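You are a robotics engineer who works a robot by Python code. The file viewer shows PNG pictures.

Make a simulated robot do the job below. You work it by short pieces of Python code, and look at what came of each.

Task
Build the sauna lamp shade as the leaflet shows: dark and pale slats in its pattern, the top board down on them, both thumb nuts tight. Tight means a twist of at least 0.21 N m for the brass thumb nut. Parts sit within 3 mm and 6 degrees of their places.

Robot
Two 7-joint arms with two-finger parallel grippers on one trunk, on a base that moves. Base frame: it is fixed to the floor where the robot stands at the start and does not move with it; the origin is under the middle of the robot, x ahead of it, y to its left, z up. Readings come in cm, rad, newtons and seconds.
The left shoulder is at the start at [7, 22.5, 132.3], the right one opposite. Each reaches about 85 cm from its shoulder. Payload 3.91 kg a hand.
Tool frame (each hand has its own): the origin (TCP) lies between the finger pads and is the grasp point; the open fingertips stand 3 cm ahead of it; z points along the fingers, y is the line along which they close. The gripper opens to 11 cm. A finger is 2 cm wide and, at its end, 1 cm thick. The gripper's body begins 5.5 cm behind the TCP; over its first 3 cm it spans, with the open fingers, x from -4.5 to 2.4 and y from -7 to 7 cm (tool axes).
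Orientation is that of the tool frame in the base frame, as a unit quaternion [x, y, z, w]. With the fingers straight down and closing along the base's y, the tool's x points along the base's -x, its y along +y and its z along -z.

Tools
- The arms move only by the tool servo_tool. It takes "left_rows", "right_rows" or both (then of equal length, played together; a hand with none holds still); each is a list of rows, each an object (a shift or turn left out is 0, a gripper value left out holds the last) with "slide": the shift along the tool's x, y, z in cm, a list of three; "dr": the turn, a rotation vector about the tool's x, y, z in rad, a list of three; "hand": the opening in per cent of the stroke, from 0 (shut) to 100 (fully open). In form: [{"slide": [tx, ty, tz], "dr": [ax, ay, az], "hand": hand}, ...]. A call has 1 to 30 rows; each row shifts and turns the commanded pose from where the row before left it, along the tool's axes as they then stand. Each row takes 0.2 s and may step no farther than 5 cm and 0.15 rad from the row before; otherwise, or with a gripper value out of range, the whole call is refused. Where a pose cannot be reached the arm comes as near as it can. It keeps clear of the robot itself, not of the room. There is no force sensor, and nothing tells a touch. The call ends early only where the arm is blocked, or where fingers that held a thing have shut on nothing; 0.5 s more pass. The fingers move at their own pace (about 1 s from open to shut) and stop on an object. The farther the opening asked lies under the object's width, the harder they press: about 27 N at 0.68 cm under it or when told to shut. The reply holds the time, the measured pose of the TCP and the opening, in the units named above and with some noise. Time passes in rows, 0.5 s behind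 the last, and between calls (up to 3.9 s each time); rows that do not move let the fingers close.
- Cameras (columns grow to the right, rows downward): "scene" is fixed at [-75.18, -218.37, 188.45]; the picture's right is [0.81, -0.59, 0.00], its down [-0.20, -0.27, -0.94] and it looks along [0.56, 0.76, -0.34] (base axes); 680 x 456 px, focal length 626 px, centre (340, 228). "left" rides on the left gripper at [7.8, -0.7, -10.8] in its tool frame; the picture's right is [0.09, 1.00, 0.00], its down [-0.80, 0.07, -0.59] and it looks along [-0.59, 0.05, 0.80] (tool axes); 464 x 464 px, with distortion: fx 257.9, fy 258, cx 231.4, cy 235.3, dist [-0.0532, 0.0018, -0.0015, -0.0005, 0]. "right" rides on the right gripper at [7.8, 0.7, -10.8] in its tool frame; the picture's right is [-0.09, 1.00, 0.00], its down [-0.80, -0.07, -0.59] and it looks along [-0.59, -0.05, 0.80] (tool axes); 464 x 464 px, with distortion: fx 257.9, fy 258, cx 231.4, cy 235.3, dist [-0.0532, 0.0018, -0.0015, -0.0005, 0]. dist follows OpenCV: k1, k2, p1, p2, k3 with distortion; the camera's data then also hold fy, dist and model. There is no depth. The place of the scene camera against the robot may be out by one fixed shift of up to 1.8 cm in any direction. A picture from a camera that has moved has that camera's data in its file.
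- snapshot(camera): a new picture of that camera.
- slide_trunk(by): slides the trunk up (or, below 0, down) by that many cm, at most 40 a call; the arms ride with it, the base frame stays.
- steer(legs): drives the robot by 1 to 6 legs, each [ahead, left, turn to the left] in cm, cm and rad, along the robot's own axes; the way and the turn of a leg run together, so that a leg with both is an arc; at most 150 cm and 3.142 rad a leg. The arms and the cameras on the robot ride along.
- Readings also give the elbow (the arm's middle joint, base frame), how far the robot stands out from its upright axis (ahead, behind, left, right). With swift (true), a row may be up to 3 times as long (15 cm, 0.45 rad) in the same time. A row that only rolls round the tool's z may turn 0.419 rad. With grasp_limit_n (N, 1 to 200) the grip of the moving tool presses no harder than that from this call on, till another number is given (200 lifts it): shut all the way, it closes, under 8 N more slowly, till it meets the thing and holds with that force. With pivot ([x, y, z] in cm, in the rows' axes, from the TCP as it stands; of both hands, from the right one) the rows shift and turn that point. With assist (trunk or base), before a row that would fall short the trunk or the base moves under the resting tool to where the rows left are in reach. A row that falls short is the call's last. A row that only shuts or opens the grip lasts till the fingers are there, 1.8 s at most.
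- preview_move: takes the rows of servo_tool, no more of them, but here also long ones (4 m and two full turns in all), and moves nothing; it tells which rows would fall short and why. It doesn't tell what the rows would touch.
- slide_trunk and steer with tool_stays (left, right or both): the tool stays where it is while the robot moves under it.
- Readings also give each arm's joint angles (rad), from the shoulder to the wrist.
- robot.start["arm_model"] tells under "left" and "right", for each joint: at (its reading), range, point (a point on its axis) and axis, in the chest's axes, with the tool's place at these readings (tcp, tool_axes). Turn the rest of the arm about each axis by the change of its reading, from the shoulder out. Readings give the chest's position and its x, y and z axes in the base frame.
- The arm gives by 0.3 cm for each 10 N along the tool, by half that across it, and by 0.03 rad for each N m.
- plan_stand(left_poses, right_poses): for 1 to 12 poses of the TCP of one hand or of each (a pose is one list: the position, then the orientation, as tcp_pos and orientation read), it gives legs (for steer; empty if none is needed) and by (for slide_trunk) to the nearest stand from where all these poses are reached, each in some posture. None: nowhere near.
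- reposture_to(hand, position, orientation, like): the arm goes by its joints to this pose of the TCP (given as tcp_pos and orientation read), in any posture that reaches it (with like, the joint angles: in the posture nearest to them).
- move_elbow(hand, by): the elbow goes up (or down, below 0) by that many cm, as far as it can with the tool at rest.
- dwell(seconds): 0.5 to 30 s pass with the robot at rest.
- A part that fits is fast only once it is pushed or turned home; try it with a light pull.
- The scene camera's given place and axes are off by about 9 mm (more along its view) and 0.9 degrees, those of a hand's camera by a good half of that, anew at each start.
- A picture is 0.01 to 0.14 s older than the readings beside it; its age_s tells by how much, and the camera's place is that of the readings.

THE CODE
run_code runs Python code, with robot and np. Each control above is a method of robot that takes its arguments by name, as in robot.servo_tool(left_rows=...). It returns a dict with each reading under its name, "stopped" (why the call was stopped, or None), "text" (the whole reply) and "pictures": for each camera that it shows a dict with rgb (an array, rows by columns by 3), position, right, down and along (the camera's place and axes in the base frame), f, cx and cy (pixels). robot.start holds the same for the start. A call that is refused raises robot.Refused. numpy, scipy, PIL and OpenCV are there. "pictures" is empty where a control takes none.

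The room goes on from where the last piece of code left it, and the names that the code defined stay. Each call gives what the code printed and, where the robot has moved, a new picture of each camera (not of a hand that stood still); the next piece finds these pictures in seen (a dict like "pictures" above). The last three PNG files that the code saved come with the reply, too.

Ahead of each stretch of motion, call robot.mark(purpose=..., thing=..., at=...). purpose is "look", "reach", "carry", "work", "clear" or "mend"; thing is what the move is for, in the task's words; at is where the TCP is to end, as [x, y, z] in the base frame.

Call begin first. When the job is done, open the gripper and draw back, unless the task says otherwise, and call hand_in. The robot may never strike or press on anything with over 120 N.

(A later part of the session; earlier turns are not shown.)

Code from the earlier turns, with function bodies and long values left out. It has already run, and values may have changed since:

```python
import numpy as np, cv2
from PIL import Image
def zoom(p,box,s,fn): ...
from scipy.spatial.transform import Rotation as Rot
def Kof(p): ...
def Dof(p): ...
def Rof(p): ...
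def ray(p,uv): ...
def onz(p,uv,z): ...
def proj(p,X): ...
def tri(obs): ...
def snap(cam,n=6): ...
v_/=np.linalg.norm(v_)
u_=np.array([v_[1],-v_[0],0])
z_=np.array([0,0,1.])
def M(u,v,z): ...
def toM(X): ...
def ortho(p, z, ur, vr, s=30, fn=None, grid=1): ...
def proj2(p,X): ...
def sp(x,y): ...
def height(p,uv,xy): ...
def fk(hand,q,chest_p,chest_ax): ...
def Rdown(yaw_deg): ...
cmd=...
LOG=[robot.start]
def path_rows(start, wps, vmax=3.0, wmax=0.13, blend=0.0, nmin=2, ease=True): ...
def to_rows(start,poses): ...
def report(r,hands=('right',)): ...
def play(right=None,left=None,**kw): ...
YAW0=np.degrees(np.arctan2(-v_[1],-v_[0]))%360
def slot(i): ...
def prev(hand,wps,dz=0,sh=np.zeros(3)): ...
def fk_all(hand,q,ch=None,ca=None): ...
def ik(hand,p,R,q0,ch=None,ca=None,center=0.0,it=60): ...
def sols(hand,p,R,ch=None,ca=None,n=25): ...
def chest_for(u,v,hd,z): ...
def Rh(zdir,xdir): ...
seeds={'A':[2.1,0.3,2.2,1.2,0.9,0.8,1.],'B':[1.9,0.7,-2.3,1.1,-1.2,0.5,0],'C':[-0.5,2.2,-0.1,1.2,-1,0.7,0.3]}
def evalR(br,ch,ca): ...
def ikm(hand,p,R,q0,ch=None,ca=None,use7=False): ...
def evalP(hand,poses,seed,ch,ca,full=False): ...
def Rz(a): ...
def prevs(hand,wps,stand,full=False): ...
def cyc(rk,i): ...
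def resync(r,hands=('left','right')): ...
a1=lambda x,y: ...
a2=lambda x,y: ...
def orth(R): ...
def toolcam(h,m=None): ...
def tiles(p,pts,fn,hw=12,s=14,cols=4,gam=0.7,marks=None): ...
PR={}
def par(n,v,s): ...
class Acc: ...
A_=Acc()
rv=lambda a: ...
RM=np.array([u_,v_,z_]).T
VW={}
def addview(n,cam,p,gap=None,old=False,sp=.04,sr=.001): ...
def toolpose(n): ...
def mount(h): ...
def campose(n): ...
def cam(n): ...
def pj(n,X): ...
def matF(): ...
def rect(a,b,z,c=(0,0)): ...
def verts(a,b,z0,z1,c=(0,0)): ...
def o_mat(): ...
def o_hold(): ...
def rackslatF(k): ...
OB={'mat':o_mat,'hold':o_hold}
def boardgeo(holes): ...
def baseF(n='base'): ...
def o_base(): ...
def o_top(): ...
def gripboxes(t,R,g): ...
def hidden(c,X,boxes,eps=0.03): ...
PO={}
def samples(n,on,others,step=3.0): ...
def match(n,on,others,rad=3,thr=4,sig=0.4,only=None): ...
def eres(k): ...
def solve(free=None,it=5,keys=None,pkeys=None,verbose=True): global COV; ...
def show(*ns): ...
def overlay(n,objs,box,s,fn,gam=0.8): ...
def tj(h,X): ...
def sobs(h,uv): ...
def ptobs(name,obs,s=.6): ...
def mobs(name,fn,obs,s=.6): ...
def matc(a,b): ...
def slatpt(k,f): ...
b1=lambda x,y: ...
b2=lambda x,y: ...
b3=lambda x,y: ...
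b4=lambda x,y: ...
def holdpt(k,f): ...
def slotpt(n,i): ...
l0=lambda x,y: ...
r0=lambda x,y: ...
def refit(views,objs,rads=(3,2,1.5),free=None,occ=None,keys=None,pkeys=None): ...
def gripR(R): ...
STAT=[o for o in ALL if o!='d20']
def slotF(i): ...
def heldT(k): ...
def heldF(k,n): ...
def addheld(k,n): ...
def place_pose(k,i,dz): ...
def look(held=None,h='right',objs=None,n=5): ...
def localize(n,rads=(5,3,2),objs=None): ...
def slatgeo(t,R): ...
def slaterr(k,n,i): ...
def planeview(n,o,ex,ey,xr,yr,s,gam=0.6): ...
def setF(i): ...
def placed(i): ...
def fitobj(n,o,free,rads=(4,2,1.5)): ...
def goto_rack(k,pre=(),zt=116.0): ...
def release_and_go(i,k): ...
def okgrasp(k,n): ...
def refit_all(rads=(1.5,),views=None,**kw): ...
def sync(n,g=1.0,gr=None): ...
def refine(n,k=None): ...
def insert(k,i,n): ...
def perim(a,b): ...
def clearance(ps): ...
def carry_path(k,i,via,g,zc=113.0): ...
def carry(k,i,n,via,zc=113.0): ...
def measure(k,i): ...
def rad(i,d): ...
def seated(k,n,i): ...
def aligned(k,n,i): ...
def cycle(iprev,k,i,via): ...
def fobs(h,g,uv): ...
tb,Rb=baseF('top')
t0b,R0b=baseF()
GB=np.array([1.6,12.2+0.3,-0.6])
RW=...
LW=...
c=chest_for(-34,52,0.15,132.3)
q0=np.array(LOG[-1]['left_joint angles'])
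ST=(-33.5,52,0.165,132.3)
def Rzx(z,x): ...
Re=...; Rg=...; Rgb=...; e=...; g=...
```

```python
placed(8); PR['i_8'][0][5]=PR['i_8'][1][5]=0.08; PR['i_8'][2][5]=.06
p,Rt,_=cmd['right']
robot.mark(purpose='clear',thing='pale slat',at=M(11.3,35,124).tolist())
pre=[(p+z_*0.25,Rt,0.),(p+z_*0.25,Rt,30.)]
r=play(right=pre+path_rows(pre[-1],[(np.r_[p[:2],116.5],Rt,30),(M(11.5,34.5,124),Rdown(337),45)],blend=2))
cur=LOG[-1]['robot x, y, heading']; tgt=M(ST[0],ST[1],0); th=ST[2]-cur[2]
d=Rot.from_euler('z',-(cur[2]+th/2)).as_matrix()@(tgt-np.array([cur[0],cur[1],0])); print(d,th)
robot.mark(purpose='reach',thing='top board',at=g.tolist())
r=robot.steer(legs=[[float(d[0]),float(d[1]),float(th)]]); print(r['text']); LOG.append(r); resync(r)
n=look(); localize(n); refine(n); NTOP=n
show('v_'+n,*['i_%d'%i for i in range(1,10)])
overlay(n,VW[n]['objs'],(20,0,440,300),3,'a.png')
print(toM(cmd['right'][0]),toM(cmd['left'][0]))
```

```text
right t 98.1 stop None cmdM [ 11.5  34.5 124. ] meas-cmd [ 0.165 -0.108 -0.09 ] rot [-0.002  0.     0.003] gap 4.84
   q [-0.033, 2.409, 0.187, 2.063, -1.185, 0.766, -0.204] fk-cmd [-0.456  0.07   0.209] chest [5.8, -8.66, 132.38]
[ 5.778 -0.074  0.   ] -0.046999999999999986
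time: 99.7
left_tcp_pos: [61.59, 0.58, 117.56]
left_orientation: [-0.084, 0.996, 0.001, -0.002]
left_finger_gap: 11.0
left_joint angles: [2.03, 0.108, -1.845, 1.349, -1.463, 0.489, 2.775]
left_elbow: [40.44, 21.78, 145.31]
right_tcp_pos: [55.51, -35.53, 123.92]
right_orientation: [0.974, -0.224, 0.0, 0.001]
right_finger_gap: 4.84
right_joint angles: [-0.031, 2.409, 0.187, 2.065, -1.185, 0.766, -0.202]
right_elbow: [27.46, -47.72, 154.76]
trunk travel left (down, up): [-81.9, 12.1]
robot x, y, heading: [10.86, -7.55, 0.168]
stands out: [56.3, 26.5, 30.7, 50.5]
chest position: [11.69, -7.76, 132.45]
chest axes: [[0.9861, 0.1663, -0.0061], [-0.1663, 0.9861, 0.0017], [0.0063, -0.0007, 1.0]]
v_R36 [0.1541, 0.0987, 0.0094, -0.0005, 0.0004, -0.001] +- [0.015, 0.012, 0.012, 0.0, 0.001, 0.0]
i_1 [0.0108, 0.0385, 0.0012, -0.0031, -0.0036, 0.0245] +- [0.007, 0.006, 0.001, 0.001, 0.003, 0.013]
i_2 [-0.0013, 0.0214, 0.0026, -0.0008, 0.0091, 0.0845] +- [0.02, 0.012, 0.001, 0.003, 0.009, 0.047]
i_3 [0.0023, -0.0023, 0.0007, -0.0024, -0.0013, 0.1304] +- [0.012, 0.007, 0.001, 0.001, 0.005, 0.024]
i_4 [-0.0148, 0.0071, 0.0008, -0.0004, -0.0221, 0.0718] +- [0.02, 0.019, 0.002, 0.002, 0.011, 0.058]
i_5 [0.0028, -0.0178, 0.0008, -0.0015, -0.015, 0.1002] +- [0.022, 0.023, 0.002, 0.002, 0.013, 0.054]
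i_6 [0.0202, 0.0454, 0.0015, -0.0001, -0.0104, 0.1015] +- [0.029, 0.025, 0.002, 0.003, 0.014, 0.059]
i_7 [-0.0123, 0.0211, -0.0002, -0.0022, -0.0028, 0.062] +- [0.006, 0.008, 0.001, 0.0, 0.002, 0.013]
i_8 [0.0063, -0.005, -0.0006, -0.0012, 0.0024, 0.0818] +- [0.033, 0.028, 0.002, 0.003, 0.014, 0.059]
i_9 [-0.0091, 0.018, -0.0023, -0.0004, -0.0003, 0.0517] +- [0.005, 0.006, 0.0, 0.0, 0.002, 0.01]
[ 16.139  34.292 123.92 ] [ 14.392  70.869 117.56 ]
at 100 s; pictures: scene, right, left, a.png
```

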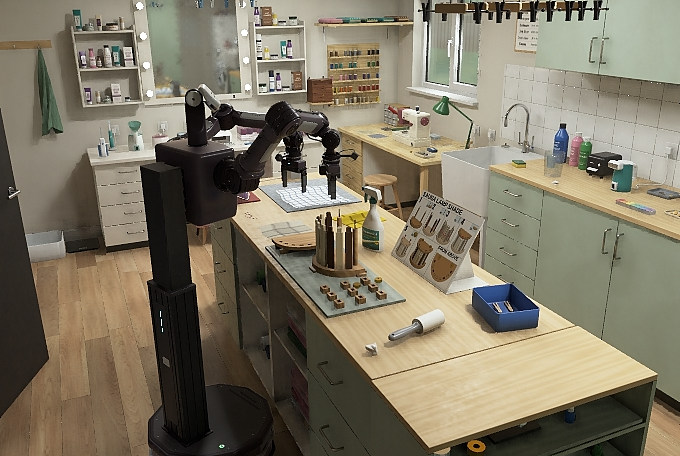

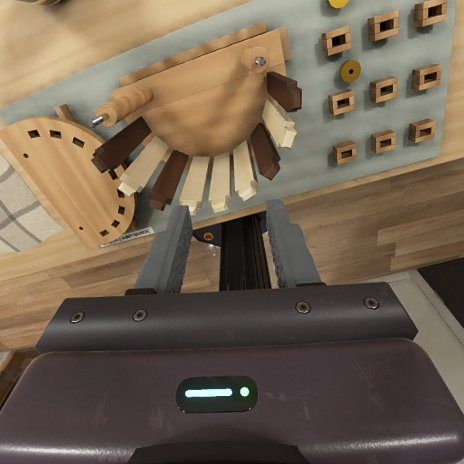

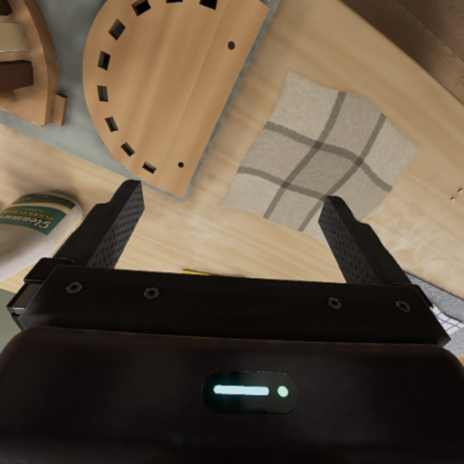

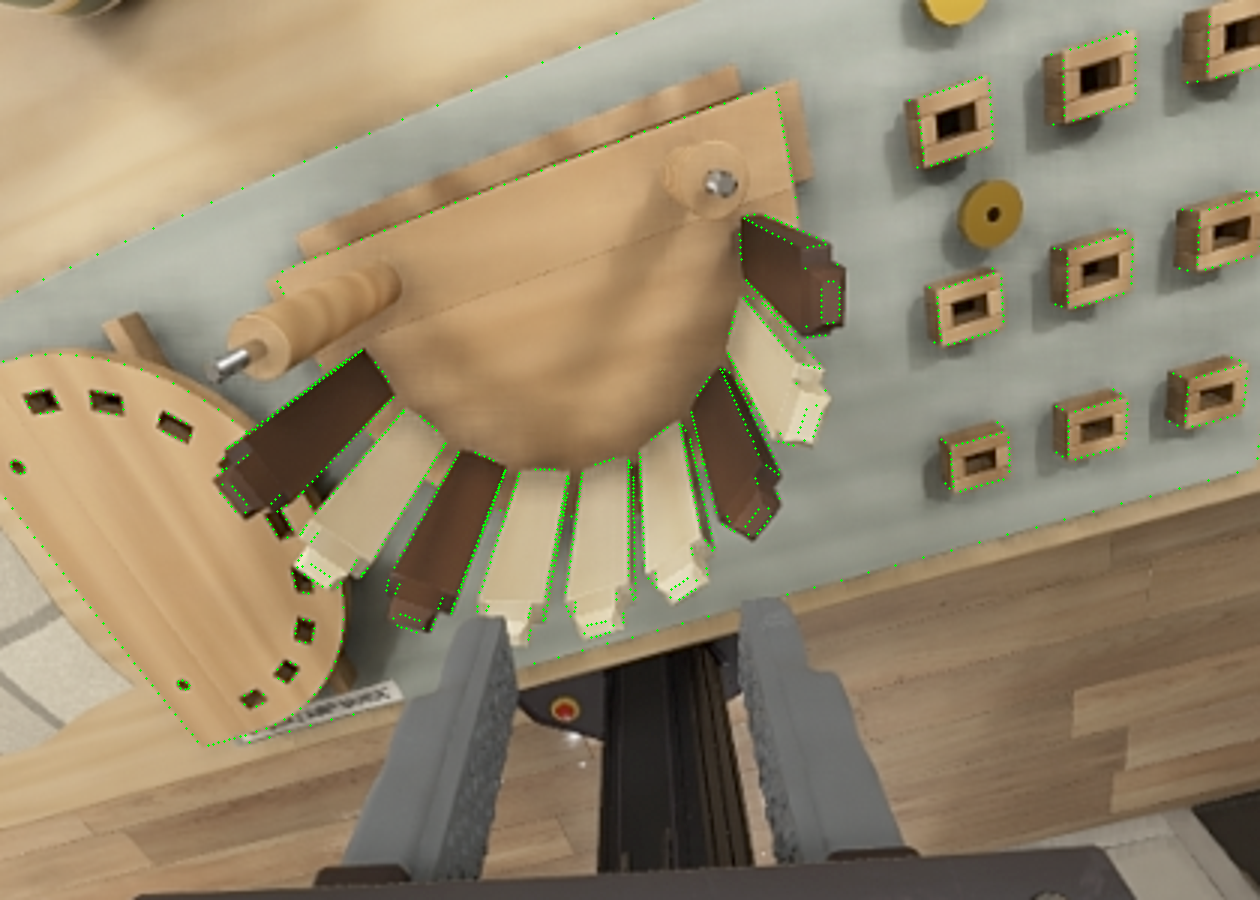

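```python
nl=look(h='left'); localize(nl); sync(nl,.8,.3)
Rgb=Rh(np.array([0,-1.,0]),np.array([1.,0,0]))
g=tb+Rb@(GB-Rgb[:,0]*0.28); Rg=Rb@Rgb; e=t0b+z_*16.25+R0b@(GB-Rgb[:,0]*0.28); Re=R0b@Rgb
ps=path_rows(cmd['left'],[(M(6,68,109),Rzx((0.36,-0.7,-0.55),(0.1,0.6,-0.75)),60),(M(-2.6,66.4,98),Rg,24),(g-Rg[:,2]*4.3+z_*0.3,Rg,24)],wmax=0.145,blend=2)
print(len(ps))
tail=[(g,Rg),(g+z_*6,Rg),(g+z_*21+u_*7,Rg),(M(11,65,115),Rz(-45)@Rg),(M(19,56,115),Rz(-78)@Rg),(e+z_*6,Re),(e,Re),(e-Re[:,2]*6,Re)]
tx=robot.preview_move(left_rows=to_rows(cmd['left'],ps))['text'];print(tx)
tx2=robot.preview_move(left_rows=to_rows(cmd['left'],ps[1::2]+[w+(24,) for w in tail]))['text'];print(tx2)
if tx.startswith('every') and tx2.startswith('every'):
    robot.mark(purpose='reach',thing='top board',at=g.tolist())
    r=play(left=ps); nl=look(h='left'); overlay(nl,VW[nl]['objs'],(0,0,464,320),3,'a.png'); print(r['text'])
```

```text
true-cmd [ 0.143  0.01  -0.047] rot(M) [ 0.001 -0.001 -0.002] true-meas [ 0.143  0.01  -0.047]
27
every row is in reach
every row is in reach
left t 106.1 stop None cmdM [-2.101 66.433 94.171] meas-cmd [-0.392 -0.083 -0.051] rot [ 0.    -0.003  0.002] gap 2.73
   q [0.253, 0.576, -1.813, 1.78, 1.358, -0.031, -1.154] fk-cmd [-0.736  0.283  0.033] chest [11.15, -7.56, 132.35]
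time: 106.1
left_tcp_pos: [44.13, -0.24, 94.12]
left_orientation: [0.553, 0.441, 0.442, 0.552]
left_finger_gap: 2.73
left_joint angles: [0.253, 0.576, -1.813, 1.78, 1.358, -0.031, -1.154]
left_elbow: [17.29, 31.29, 106.79]
right_tcp_pos: [55.23, -35.45, 123.87]
right_orientation: [0.974, -0.224, 0.0, 0.002]
right_finger_gap: 4.84
right_joint angles: [-0.042, 2.41, 0.188, 2.056, -1.183, 0.766, -0.206]
right_elbow: [27.66, -47.39, 155.05]
left joints allow a turn about the tool's z of: [1.745, -4.887]
trunk travel left (down, up): [-81.9, 12.1]
robot x, y, heading: [10.83, -7.55, 0.168]
stands out: [47.7, 26.5, 44.1, 50.3]
chest position: [11.15, -7.56, 132.35]
chest axes: [[0.9861, 0.1661, -0.0023], [-0.1661, 0.9861, 0.0009], [0.0024, -0.0005, 1.0]]
at 106 s; pictures: scene, left, a.png
```

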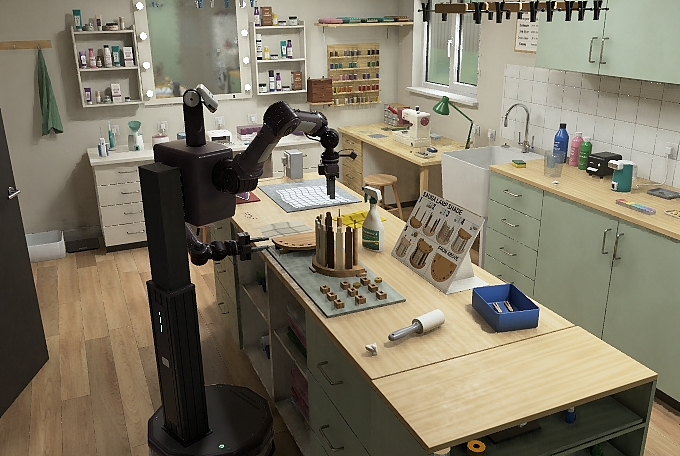

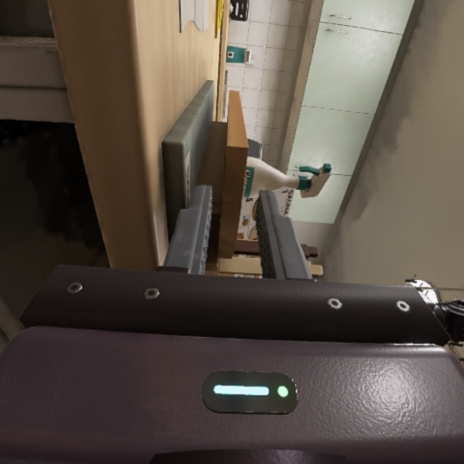

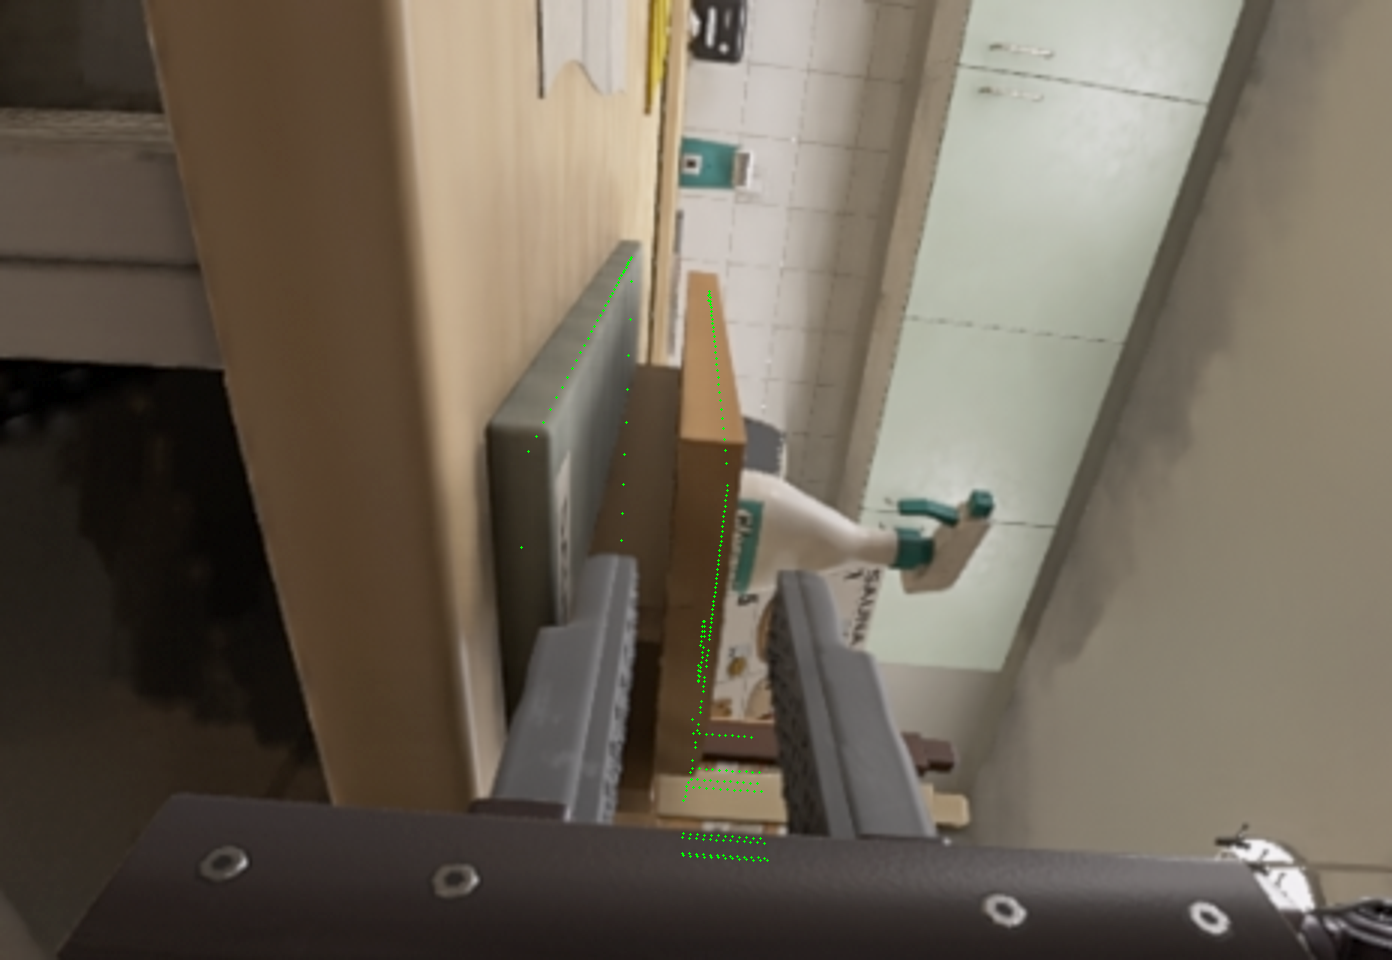

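```python
par('bth',[1.2],.1)
def bpt(F,x,y,zf):
    def f():
        t,R=F(); b=A_['bsz']; return t+R@[b[1]*x,b[0]*y,-A_['bth'][0]*zf]
    return f
Ft=lambda: baseF('top')
z3=lambda x,y:(x/3-.5,y/3-.5)
pts=[z3(745,443),z3(680,438),z3(717,274),z3(689,272),z3(550,430),z3(641,241),z3(953,755),z3(968,812)]
def stip(i):
    def f():
        t,R=setF(i); return t+R[:,2]*A_['ssz'][4]
    return f
fns=[bpt(Ft,1,1,0),bpt(Ft,1,1,1),bpt(Ft,1,-1,0),bpt(Ft,1,-1,1),matc(0,1),matc(1,1),stip(1),stip(2)]
for j,(f,uv) in enumerate(zip(fns,pts)): mobs('%s_%d'%(nl,j),f,[(nl,uv)],.5 if j not in(4,5) else 1)
PR['v_'+nl][2][:]=[.4]*3+[.008]*3
pk=['%s_%d'%(nl,j) for j in range(8)]
for sc in range(3): solve(['v_'+nl,'bth'],it=20,keys=[],pkeys=pk,verbose=False)
show('v_'+nl,'bth'); print([PO[k]().round(1) for k in pk])
t,R=toolpose(nl); print(toM(t),toM(VW[nl]['t']),RM.T@Rot.from_matrix(R@Rg.T).as_rotvec())
print('given mount',Rot.from_quat(r['left_orientation']).as_matrix().T@(VW[nl]['p']['position']-r['left_tcp_pos']))
tiles(VW[nl]['p'],pts,'a.png',hw=10,s=13)
n=look(); localize(n); show('v_'+n)
im=Image.fromarray(VW[n]['p']['rgb']).crop((60,200,180,300)).resize((1200,1000),Image.BICUBIC); im=np.array(im)
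for y in (1.37,2.3,-1.37):
  for q in pj(n,[t+R@[x,y,z] for x in (-.66,1.23) for z in (3.07,2,1,0)]): cv2.circle(im,(int((q[0]-59.5)*10),int((q[1]-199.5)*10)),3,(0,255,0) if y>2 else (255,0,0),-1)
Image.fromarray(im).save('b.png')
print('bottle nozzle',toM(tri([(cam(nl),z3(982,497)),(cam('S0'),(363,189))])[0]),toM(tri([(cam(nl),z3(912,549)),(cam('S0'),(373,201))])[0]))
```

```text
v_L38 [-0.9076, -0.2954, -0.3274, 0.0033, -0.0003, -0.0015] +- [0.097, 0.059, 0.033, 0.003, 0.002, 0.002]
bth [1.3403] +- [0.039]
[array([-0.1,  0.4]), array([ 0.8, -0. ]), array([0. , 0.1]), array([-0.3, -0.5]), array([-2. , -0.3]), array([0. , 0.2]), array([2.1, 0.6]), array([-0.9, -0.2])]
[-3.136 66.309 93.806] [-2.436 66.774 94.048] [ 0.003  0.    -0.004]
given mount [  7.956  -0.758 -10.781]
v_R39 [-0.1301, -0.0038, 0.1247, -0.0007, -0.0018, -0.0001] +- [0.013, 0.009, 0.011, 0.0, 0.0, 0.0]
bottle nozzle [ 39.347  54.806 115.311] [ 41.227  49.362 111.617]
at 106 s; pictures: a.png, b.png
```

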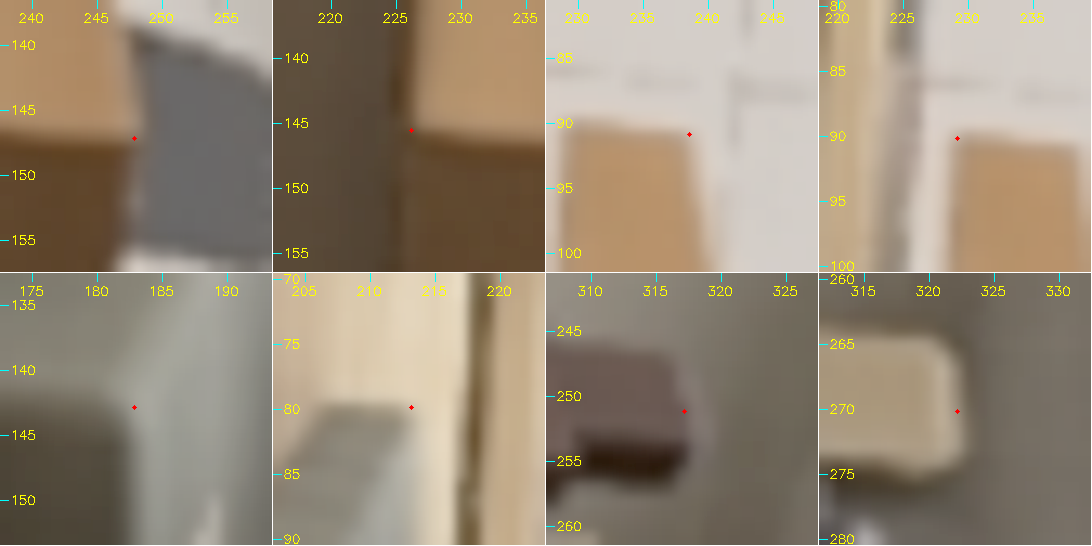

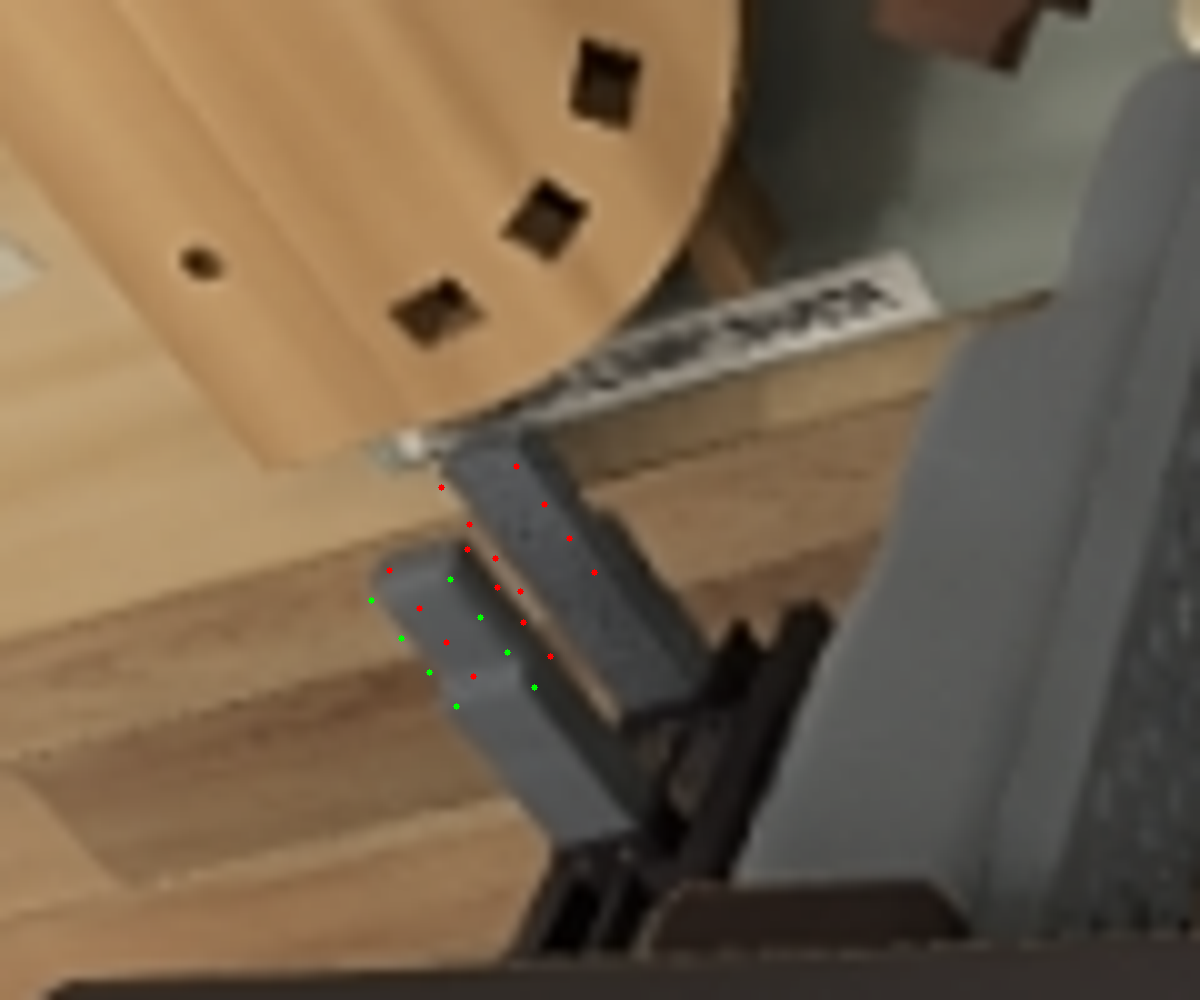

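```python
def lf(x,y,z,nl=nl):
    def f():
        t,R=toolpose(nl); return t+R@[x,y,z]
    return f
z10=lambda x,y:(60+x/10-.5,200+y/10-.5)
mobs('lf1',lf(1.23,-1.365,3.07),[(n,z10(432,462))],.7);mobs('lf2',lf(-.66,-1.365,3.07),[(n,z10(505,440))],.7);mobs('lf3',lf(-.66,1.365,3.07),[(n,z10(452,523))],.7)
pts[0]=(248.5,147.3);pts[2]=(238.6,90.8);pts[3]=(228.8,89.8);pts[6]=(317.5,250.6)
for j,(f,uv) in enumerate(zip(fns,pts)): mobs('%s_%d'%(nl,j),f,[(nl,uv)],.5 if j not in(4,5) else 3)
PR['v_'+nl][2][:]=[.3]*3+[.005]*3
solve(['v_'+nl,'bth'],it=40,keys=[],pkeys=pk+['lf1','lf2','lf3'],verbose=False)
show('v_'+nl,'bth'); print([PO[k]().round(1) for k in pk+['lf1','lf2','lf3']])
t,R=toolpose(nl); print(toM(t),toM(VW[nl]['t']),RM.T@Rot.from_matrix(R@Rg.T).as_rotvec())
print('board near corner in tool', R.T@(fns[0]()-t),R.T@(fns[1]()-t), 'far',R.T@(fns[2]()-t))
Image.fromarray(np.vstack([planeview(nl,tb+Rb[:,1]*12.19,-Rb[:,0],z_,(-6,8),(-6,3),70,.6),planeview(nl,M(-0.25,0,0),-v_,z_,(-72,-58),(88,95),70,.6)])).save('a.png')
c=cam(nl)
for uv in [(133,5),(143,100),(153,200)]:
    o,d=ray(c,uv); s=(-2.55-toM(o)[0])/(d@u_); print(toM(o+s*d))
# given mount by regression
for h in ('right','left'):
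    Aa=[];bb=[]
    for k,V in VW.items():
        if V['cam']!=h: continue
        l=min(LOG,key=lambda l:np.linalg.norm(np.array(l[h+'_tcp_pos'])-V['t'])+10*Rot.from_matrix(Rot.from_quat(l[h+'_orientation']).as_matrix().T@V['Rt']).magnitude())
        Aa.append(np.hstack([V['Rt'],np.eye(3)[:,:2]]));bb.append(V['p']['position']-l[h+'_tcp_pos'])
    x,res,_,_=np.linalg.lstsq(np.vstack(Aa),np.concatenate(bb),rcond=None); print(h,x,np.sqrt(res/len(bb)/3))
```

```text
v_L38 [-0.347, -0.6266, -0.2985, -0.0016, -0.0003, 0.0014] +- [0.083, 0.056, 0.035, 0.002, 0.002, 0.002]
bth [1.3338] +- [0.038]
[array([-0.3,  0.6]), array([0.5, 0.2]), array([-0.5, -0.5]), array([-0.1, -0.4]), array([-1.5, -0.2]), array([-0.2, -0.1]), array([2. , 6.2]), array([-0.2,  4.8]), array([0. , 0.4]), array([0.4, 0.5]), array([0.8, 0.4])]
[-2.518 66.105 93.835] [-2.436 66.774 94.048] [-0.002 -0.001 -0.001]
board near corner in tool [3.023 0.638 5.001] [ 3.026 -0.696  5.   ] far [ 3.053  0.616 29.423]
[-2.55  74.97  89.773]
[-2.55  72.172 89.84 ]
[-2.55  67.906 89.858]
right [  7.819   0.715 -10.842  -0.068  -0.063] [0.089]
left [  7.763  -0.796 -10.809   0.134   0.145] [0.057]
at 106 s; pictures: a.png
```

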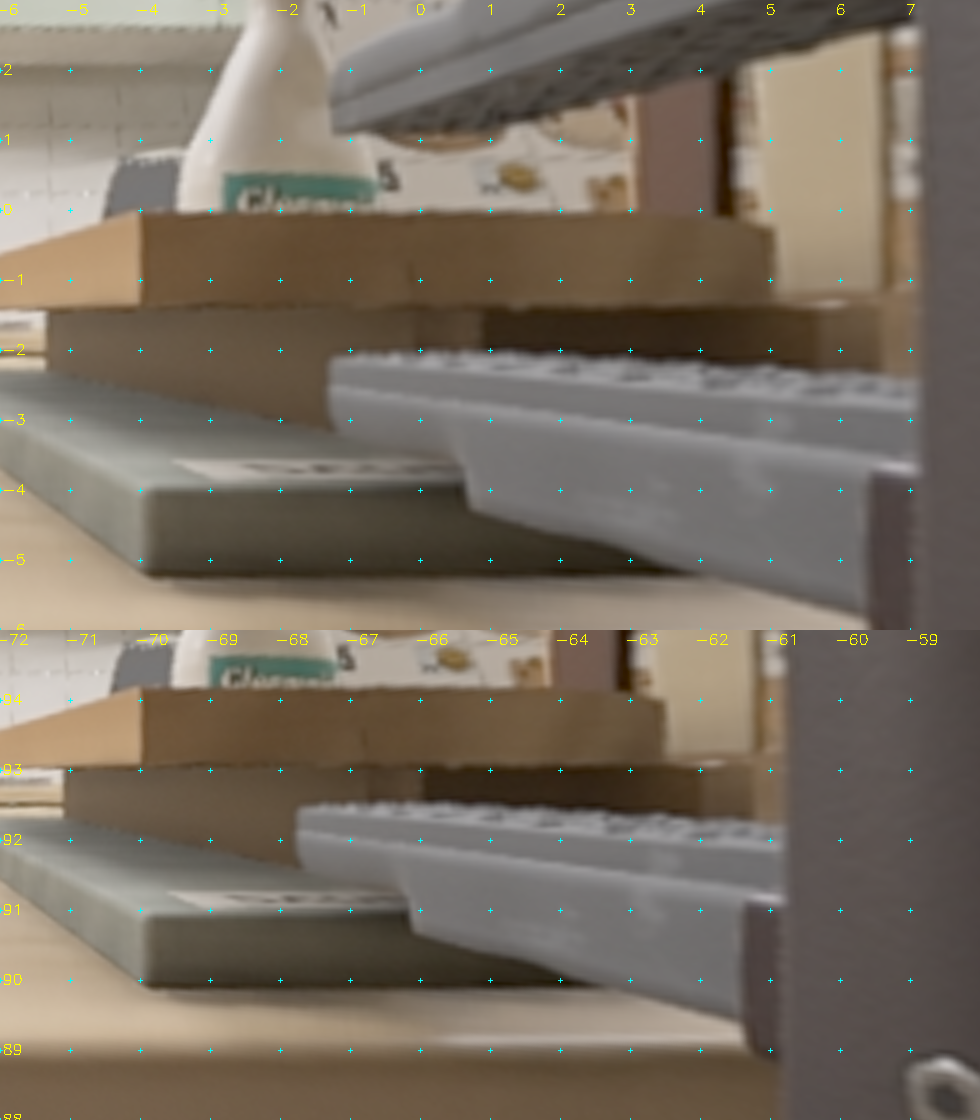

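```python
t,R=toolpose(nl); cmd['left'][0]=t; cmd['left'][1]=R
g=M(2.25,66.42,93.83)
ps=[(t+(g-t)*np.array(f)+z_*0.03,Rg,19.5) for f in (0.08,0.2,0.38,0.62,0.86,1.0)]
r=play(left=ps); nl=look(h='left'); n=look(); localize(n)
zoom(VW[nl]['p'],(130,70,330,290),5,'a.png'); zoom(VW[n]['p'],(60,190,180,290),9,'b.png')
```

```text
left t 107.8 stop None cmdM [ 2.25 66.42 93.86] meas-cmd [-0.006  0.359  0.36 ] rot [-0.001 -0.    -0.001] gap 2.11
   q [0.22, 0.545, -1.623, 1.742, 1.183, -0.04, -1.147] fk-cmd [-0.353  0.59   0.478] chest [11.17, -7.56, 132.32]
at 108 s; pictures: scene, left, a.png, b.png
```

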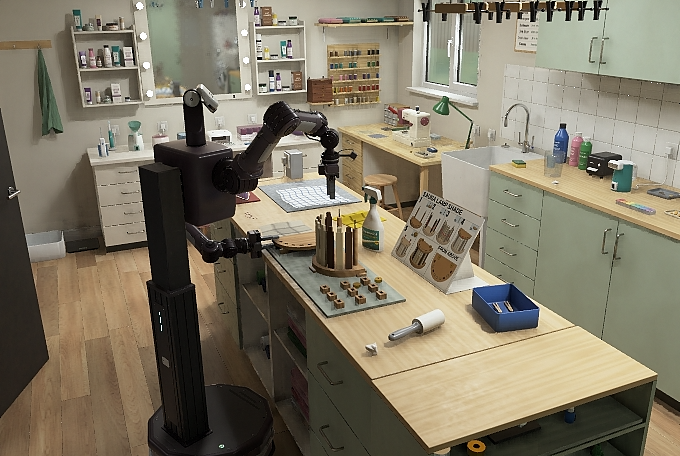

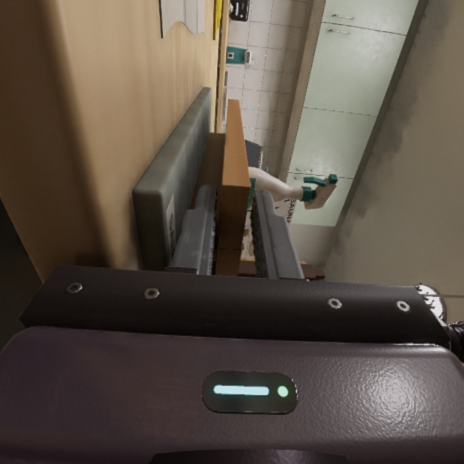

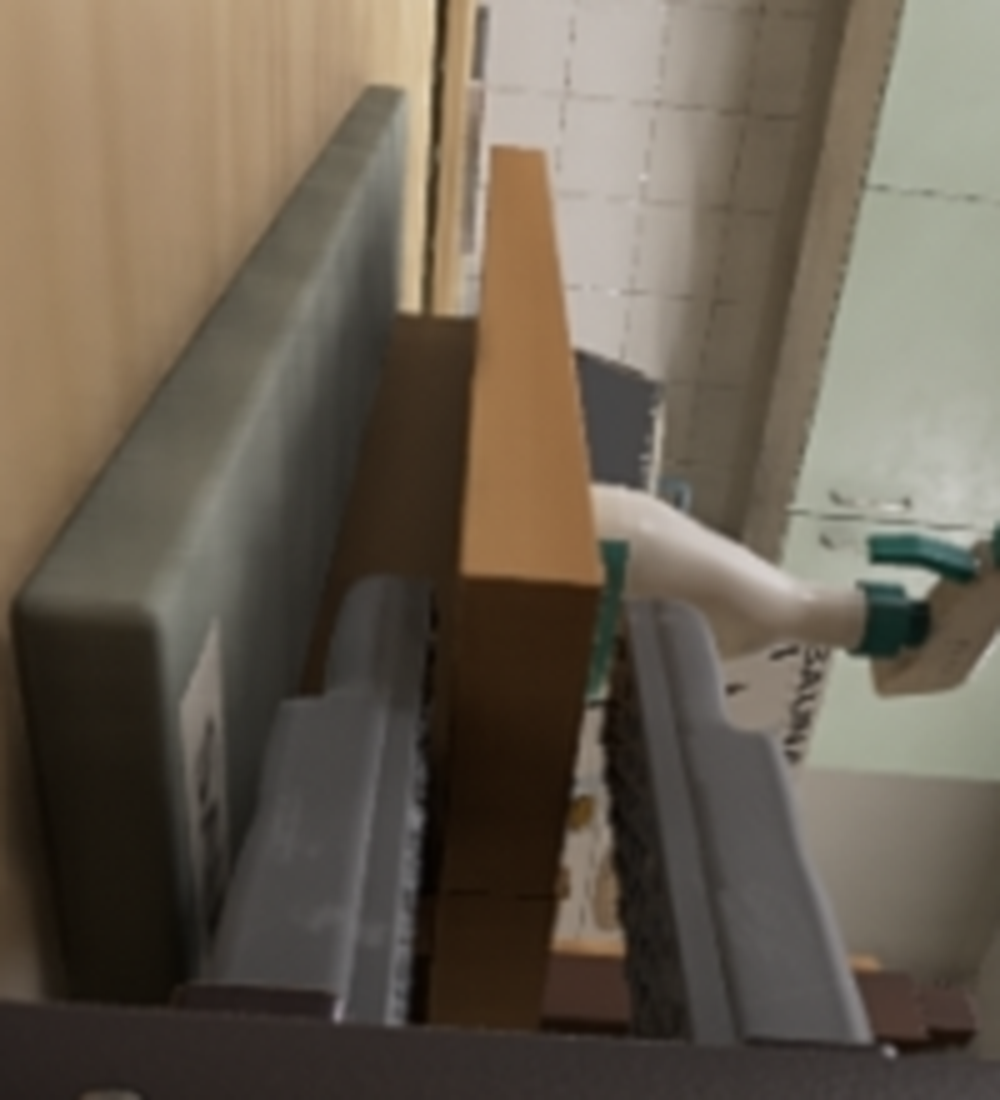

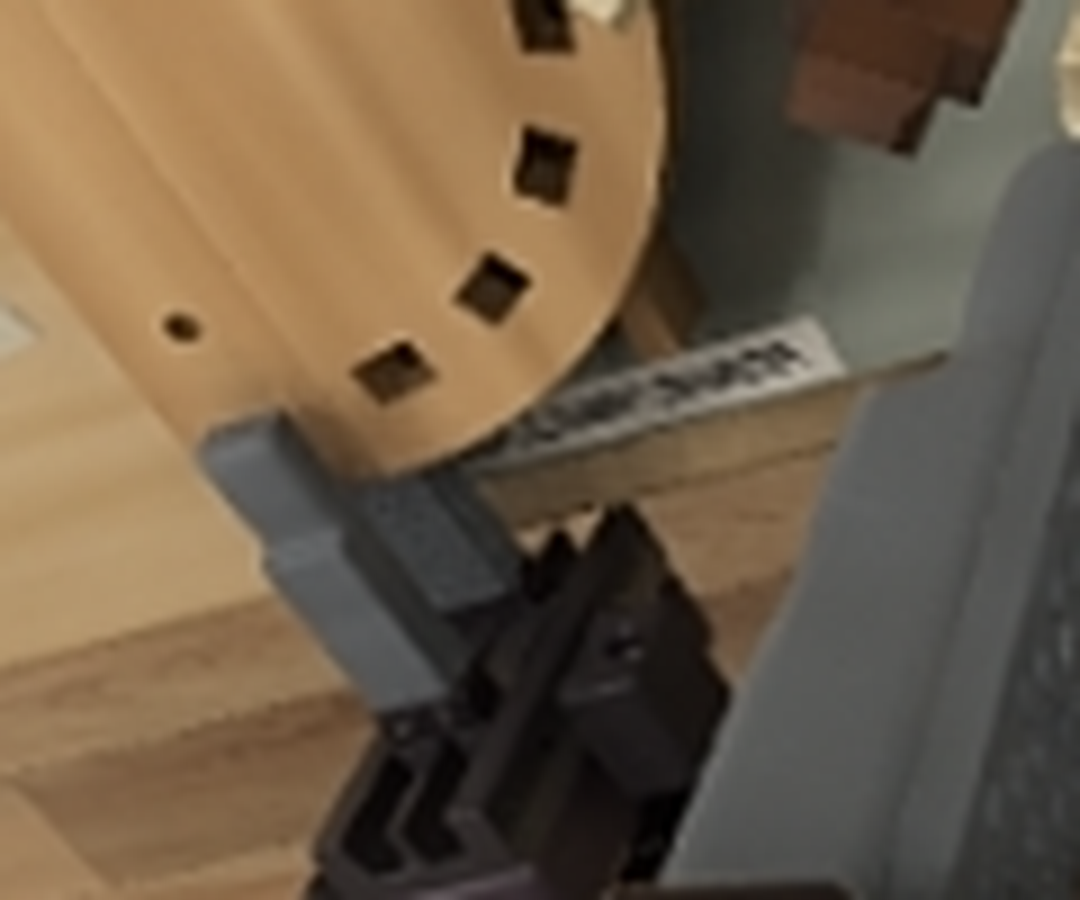

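```python
TB=Rgb.T  # board axes in tool
def fullboard(t,R):
    S=boardgeo(True); th=A_['bth'][0]; b=A_['bsz']
    lo=S[:51].copy(); lo[...,2]-=th
    vs=np.array([[[b[1],s*b[0],0],[b[1],s*b[0],-th]] for s in (1,-1)])
    B=[(t+R@[b[1]/2,0,-th/2],R,np.array([b[1]/2,b[0],th/2]))]
    for a in np.radians(np.arange(-84,85,12)):
        Q=R@rv([0,0,a]); B.append((t+Q@[-(b[0]-.1)/2,0,-th/2],Q,np.array([(b[0]-.1)/2,1.25,th/2])))
    return np.vstack([S,lo,vs])@R.T+t,B
def hbT(nm):
    h=A_[nm]; return h[:3].copy(),rv(h[3:])@TB
def inhand(nl,init,rads=(6,4,2,1.5)):
    nm='hb_'+nl; par(nm,init,[.3,.2,.3,.03,.02,.03])
    def F():
        t,R=toolpose(nl); a,B=hbT(nm); return t+R@a,R@B
    OB['B'+nl]=lambda: fullboard(*F()); VW[nl]['objs']=[o for o in VW[nl]['objs'] if o!='top']+['B'+nl]
    N=len(boardgeo(True))
    for rad in rads:
        match(nl,'B'+nl,['B'+nl],rad,sig=.45*max(1,rad/2),only=list(range(51))+list(range(N,N+53))); solve([nm],it=4,keys=[(nl,'B'+nl)],pkeys=[],verbose=False)
    show(nm); return PR[nm][0].copy()
hb0=inhand(nl,[-1.35,0.65,12.45,0,0,0])
robot.mark(purpose='carry',thing='top board',at=e.tolist())
p=cmd['left'][0]
pre=[(p,Rg,0.)]
r=play(left=pre+path_rows(pre[0],[(p+z_*7,Rg)],vmax=2.0))
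STAT.remove('top')
nl=look(h='left'); hb1=inhand(nl,hb0); overlay(nl,['B'+nl],(130,70,330,290),5,'a.png')
```

```text
hb_L40 [-1.3567, 0.5354, 12.6104, -0.0017, -0.0015, -0.0033] +- [0.028, 0.007, 0.078, 0.001, 0.002, 0.002]
left t 109.8 stop None cmdM [  2.25  66.42 100.86] meas-cmd [-0.106  0.255  0.37 ] rot [-0.    -0.003 -0.002] gap 1.38
   q [0.246, 0.618, -1.607, 2.002, 1.173, -0.136, -1.306] fk-cmd [-0.395  0.512  0.402] chest [11.19, -7.56, 132.32]
hb_L42 [-1.109, 0.558, 11.8104, -0.0013, -0.0108, -0.0022] +- [0.028, 0.01, 0.084, 0.001, 0.002, 0.003]
at 110 s; pictures: scene, left, a.png
```

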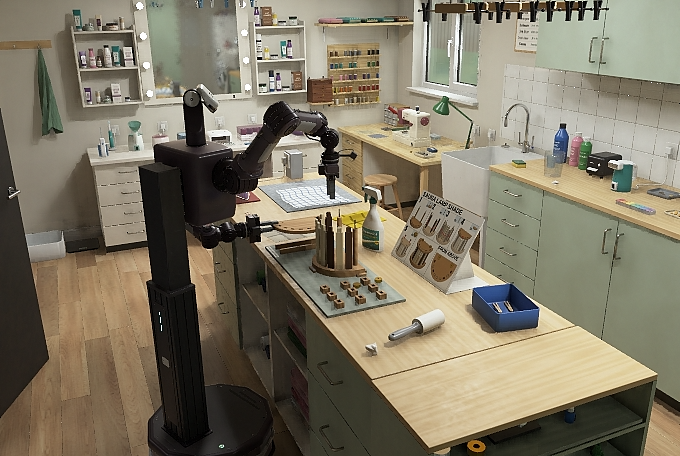

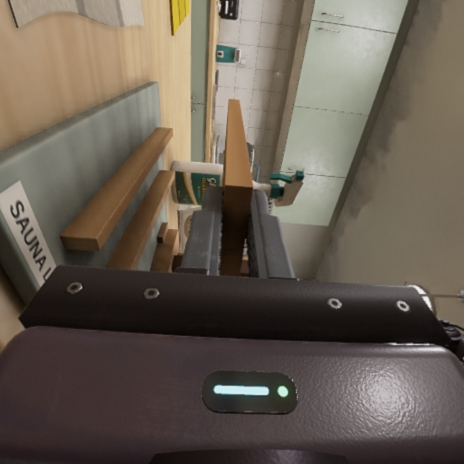

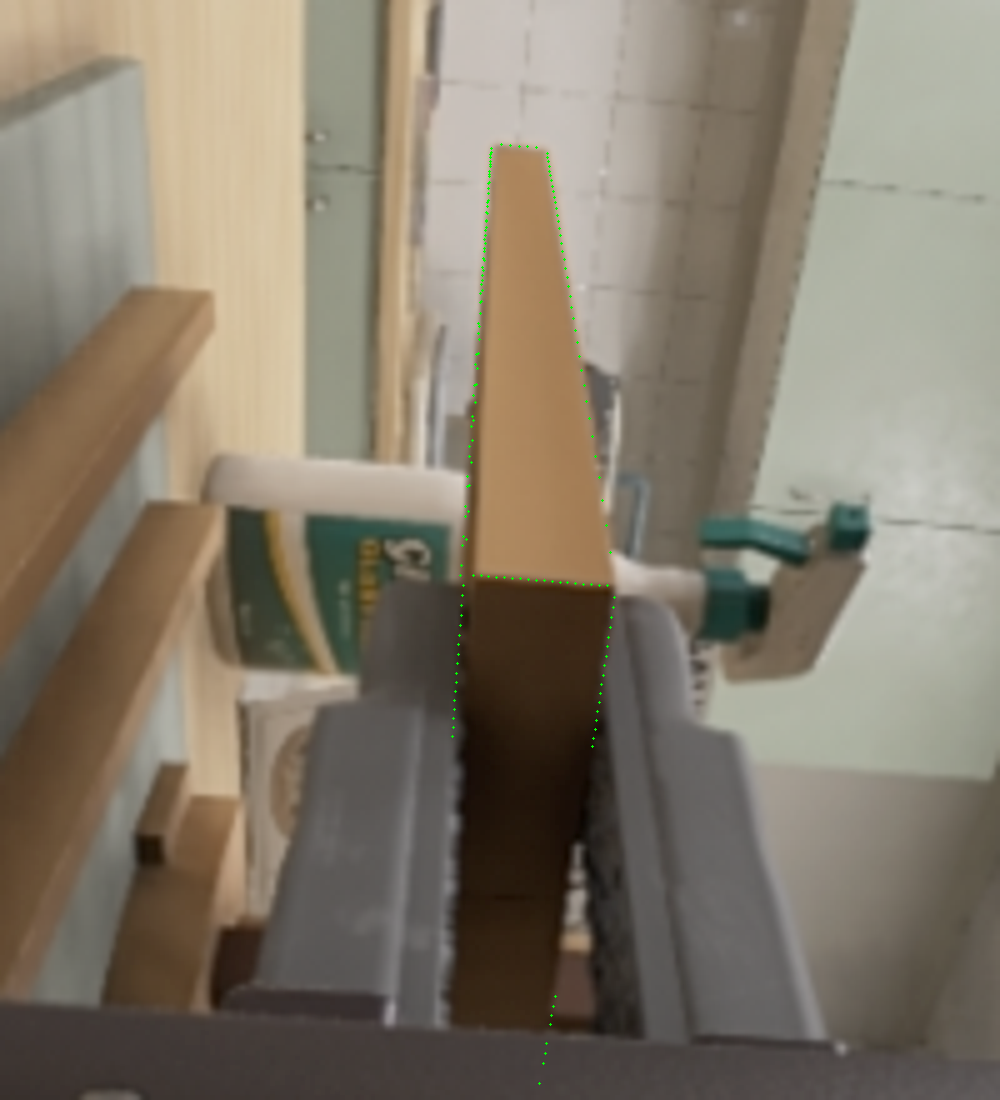

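```python
PR['bth'][0][0]=PR['bth'][1][0]=1.4; PR['bth'][2][0]=.02
def circ(c,r,n=16):
    a=np.arange(n)*2*np.pi/n; q=np.array(c)+np.c_[np.cos(a),np.sin(a),0*a]*r/np.cos(np.pi/n); return np.stack([q,np.roll(q,-1,0)],1)
def seeboard(t0,R0_,rads=(8,6,4,2.5,1.5)):
    n=look(); par('wb_'+n,np.zeros(6),[.6]*3+[.01,.01,.02])
    def F():
        d=A_['wb_'+n]; return t0+d[:3],rv(d[3:])@R0_
    OB['W'+n]=lambda: fullboard(*F()); WF[n]=F
    st=list(VW[n]['objs']); VW[n]['objs'].append('W'+n); VW[n]['extra']=gripboxes(cmd['left'][0],cmd['left'][1],LOG[-1]['left_finger_gap'])
    localize(n,objs=st); N=len(boardgeo(True))
    for rad in rads:
        match(n,'W'+n,VW[n]['objs'],rad,sig=.45*max(1,rad/2),only=list(range(N))); solve(['wb_'+n],it=4,keys=[(n,'W'+n)],pkeys=[],verbose=False)
    show('wb_'+n); t,R=F(); tb_,Rb_=baseF()
    print('board in base frame',Rb_.T@(t-tb_),Rot.from_matrix(Rb_.T@R).as_rotvec().round(4).tolist(),'res',np.median(np.abs(eres((n,'W'+n)))).round(2))
    return n
WF={}
n=seeboard(tb+z_*7,Rb); overlay(n,VW[n]['objs'],(0,60,200,300),5,'a.png')
X,er=tri([(cam('R16'),(90+228/3.5-.5,20+632/3.5-.5)),(cam('R34'),(90+87/3.5-.5,20+460/3.5-.5)),(cam('R19'),(47.5,124)),(cam('R36'),(20+723/3-.5,184/3-.5))]); print(R0b.T@(X-t0b),er)
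X,er=tri([(cam('R16'),(90+277/3.5-.5,20+535/3.5-.5)),(cam('R34'),(90+170/3.5-.5,20+388/3.5-.5)),(cam('R19'),(86.5,109)),(cam('R36'),(20+715/3-.5,179/3-.5))]); print(R0b.T@(X-t0b),er)
print(pj('R36',[t0b+R0b@[2,7.5,18.5]]),(20+220/3-.5,369/3-.5))
print('nozzle',tri([(cam(nl),(130+850/5,70+525/5)),(cam('L38'),z3(982,497)),(cam('S0'),(363,189))]))
```

```text
wb_R43 [-0.0929, -0.02, 0.0843, -0.0, 0.0033, -0.001] +- [0.019, 0.054, 0.057, 0.003, 0.003, 0.003]
board in base frame [-7.138 28.152  8.115] [0.002, 0.0031, 1.5756] res 0.2
[ 2.006 -7.498 18.339] [0.03, 0.04, 0.05, 0.04]
[ 2.012 -7.552 15.039] [0.03, 0.05, 0.05, 0.03]
[[ 89.798 124.046]] (92.83333333333333, 122.5)
nozzle (array([ 82.707, -20.191, 115.377]), [0.31, 0.05, 0.26])
at 110 s; pictures: a.png
```

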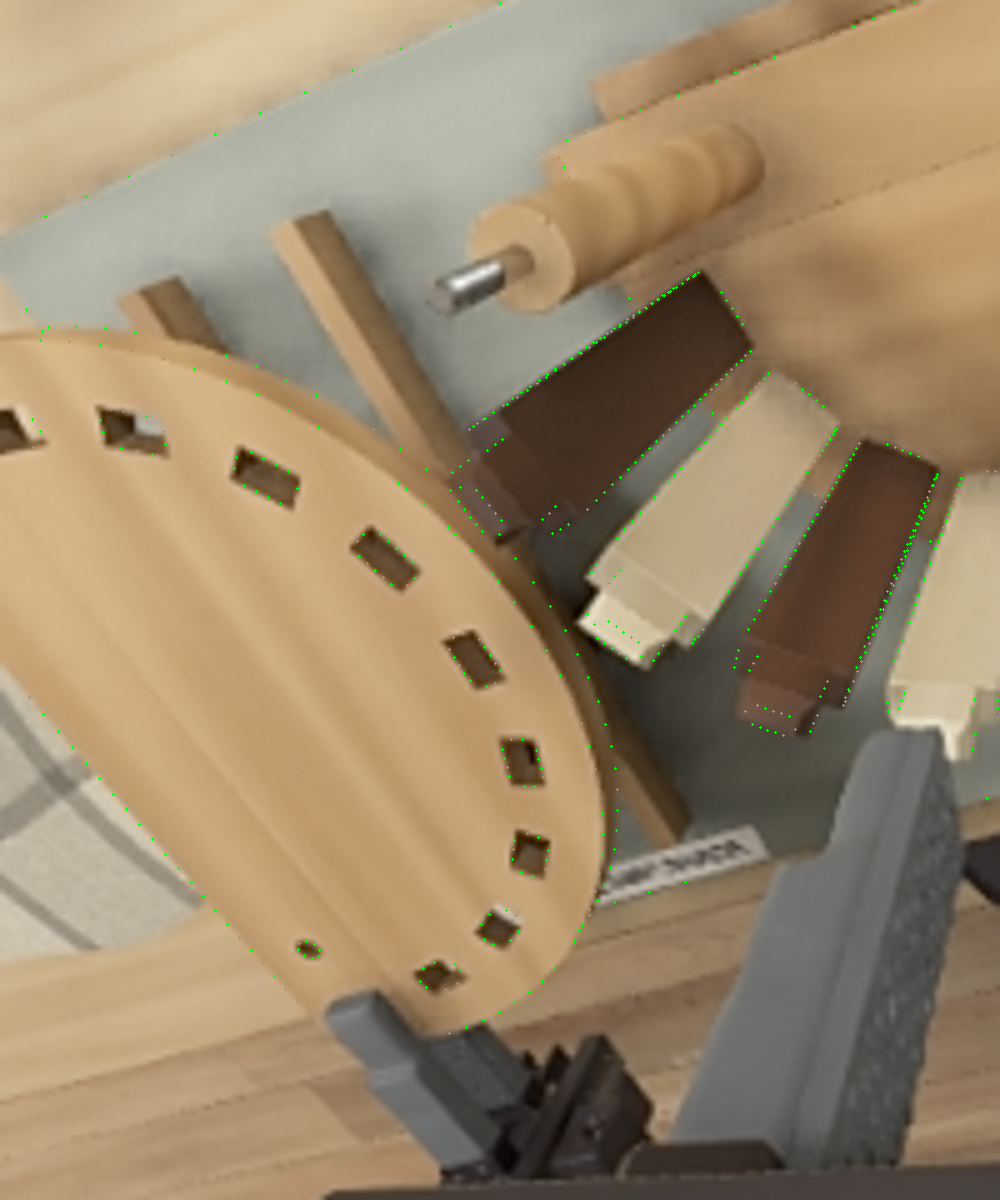

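```python
def left_for(n,h,g=1.0,gr=None,lvl=None):
    # left pose that puts the board's underside h cm over the base board's top
    t,R=WF[n](); p,Q,_=cmd['left']; tb_,Rb_=baseF(); tt=tb_+z_*(h+1.4)
    w=Rot.from_matrix(Rb_@R.T).as_rotvec()*(g if gr is None else np.array(gr)); D=rv(w)
    d=tt-t; d[:2]*=g
    return t+d+D@(p-t),D@Q
pe,Re=left_for(n,19.3,gr=[0,0,1.]); print(toM(pe))
ps=path_rows(cmd['left'],[(M(6.5,66.4,113.5),Rg),(M(8.3,66,114.8),Rz(-15)@Rg),(M(12,64,114.8),Rz(-45)@Rg),(M(19,55.5,114.8),Rz(-77)@Rg),(pe+z_*1.0,Re),(pe,Re)],vmax=2.6,wmax=0.12,blend=1.5)
tx=robot.preview_move(left_rows=to_rows(cmd['left'],ps))['text'];print(len(ps),tx)
if tx.startswith('every'):
    r=play(left=ps); print(r['text'])
    t0b,R0b=baseF(); n=seeboard(t0b+z_*20.7,R0b); overlay(n,VW[n]['objs'],(20,0,360,260),4,'a.png')
    nl=look(h='left'); zoom(VW[nl]['p'],(100,60,300,290),5,'b.png')
```

```text
[ 22.932  49.12  113.445]
21 every row is in reach
left t 115.2 stop None cmdM [ 22.932  49.12  113.445] meas-cmd [-0.094  0.224  0.545] rot [-0.001  0.001  0.004] gap 1.38
   q [1.258, 0.01, -1.553, 0.901, -0.265, 1.038, -0.524] fk-cmd [-0.529  0.262  0.885] chest [11.41, -7.8, 132.36]
time: 115.2
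left_tcp_pos: [65.26, -22.25, 113.99]
left_orientation: [0.702, -0.08, -0.077, 0.703]
left_finger_gap: 1.38
left_joint angles: [1.258, 0.01, -1.553, 0.901, -0.265, 1.038, -0.524]
left_elbow: [42.5, 18.91, 123.17]
right_tcp_pos: [55.24, -35.44, 123.87]
right_orientation: [0.974, -0.224, 0.0, 0.002]
right_finger_gap: 4.84
right_joint angles: [-0.031, 2.41, 0.188, 2.065, -1.187, 0.77, -0.202]
right_elbow: [27.58, -47.75, 154.91]
left joints allow a turn about the tool's z of: [3.84, -3.491]
trunk travel left (down, up): [-81.9, 12.1]
robot x, y, heading: [10.83, -7.55, 0.168]
stands out: [65.7, 26.5, 27.9, 50.5]
chest position: [11.41, -7.8, 132.36]
chest axes: [[0.9861, 0.1661, -0.0041], [-0.1661, 0.9861, 0.0017], [0.0044, -0.001, 1.0]]
wb_R44 [-0.4308, 0.0291, 0.1501, 0.0044, -0.0057, 0.007] +- [0.005, 0.008, 0.013, 0.002, 0.002, 0.001]
board in base frame [-0.426 -0.068 20.85 ] [0.0056, -0.0046, 0.007] res 0.51
at 115 s; pictures: scene, left, a.png, b.png
```

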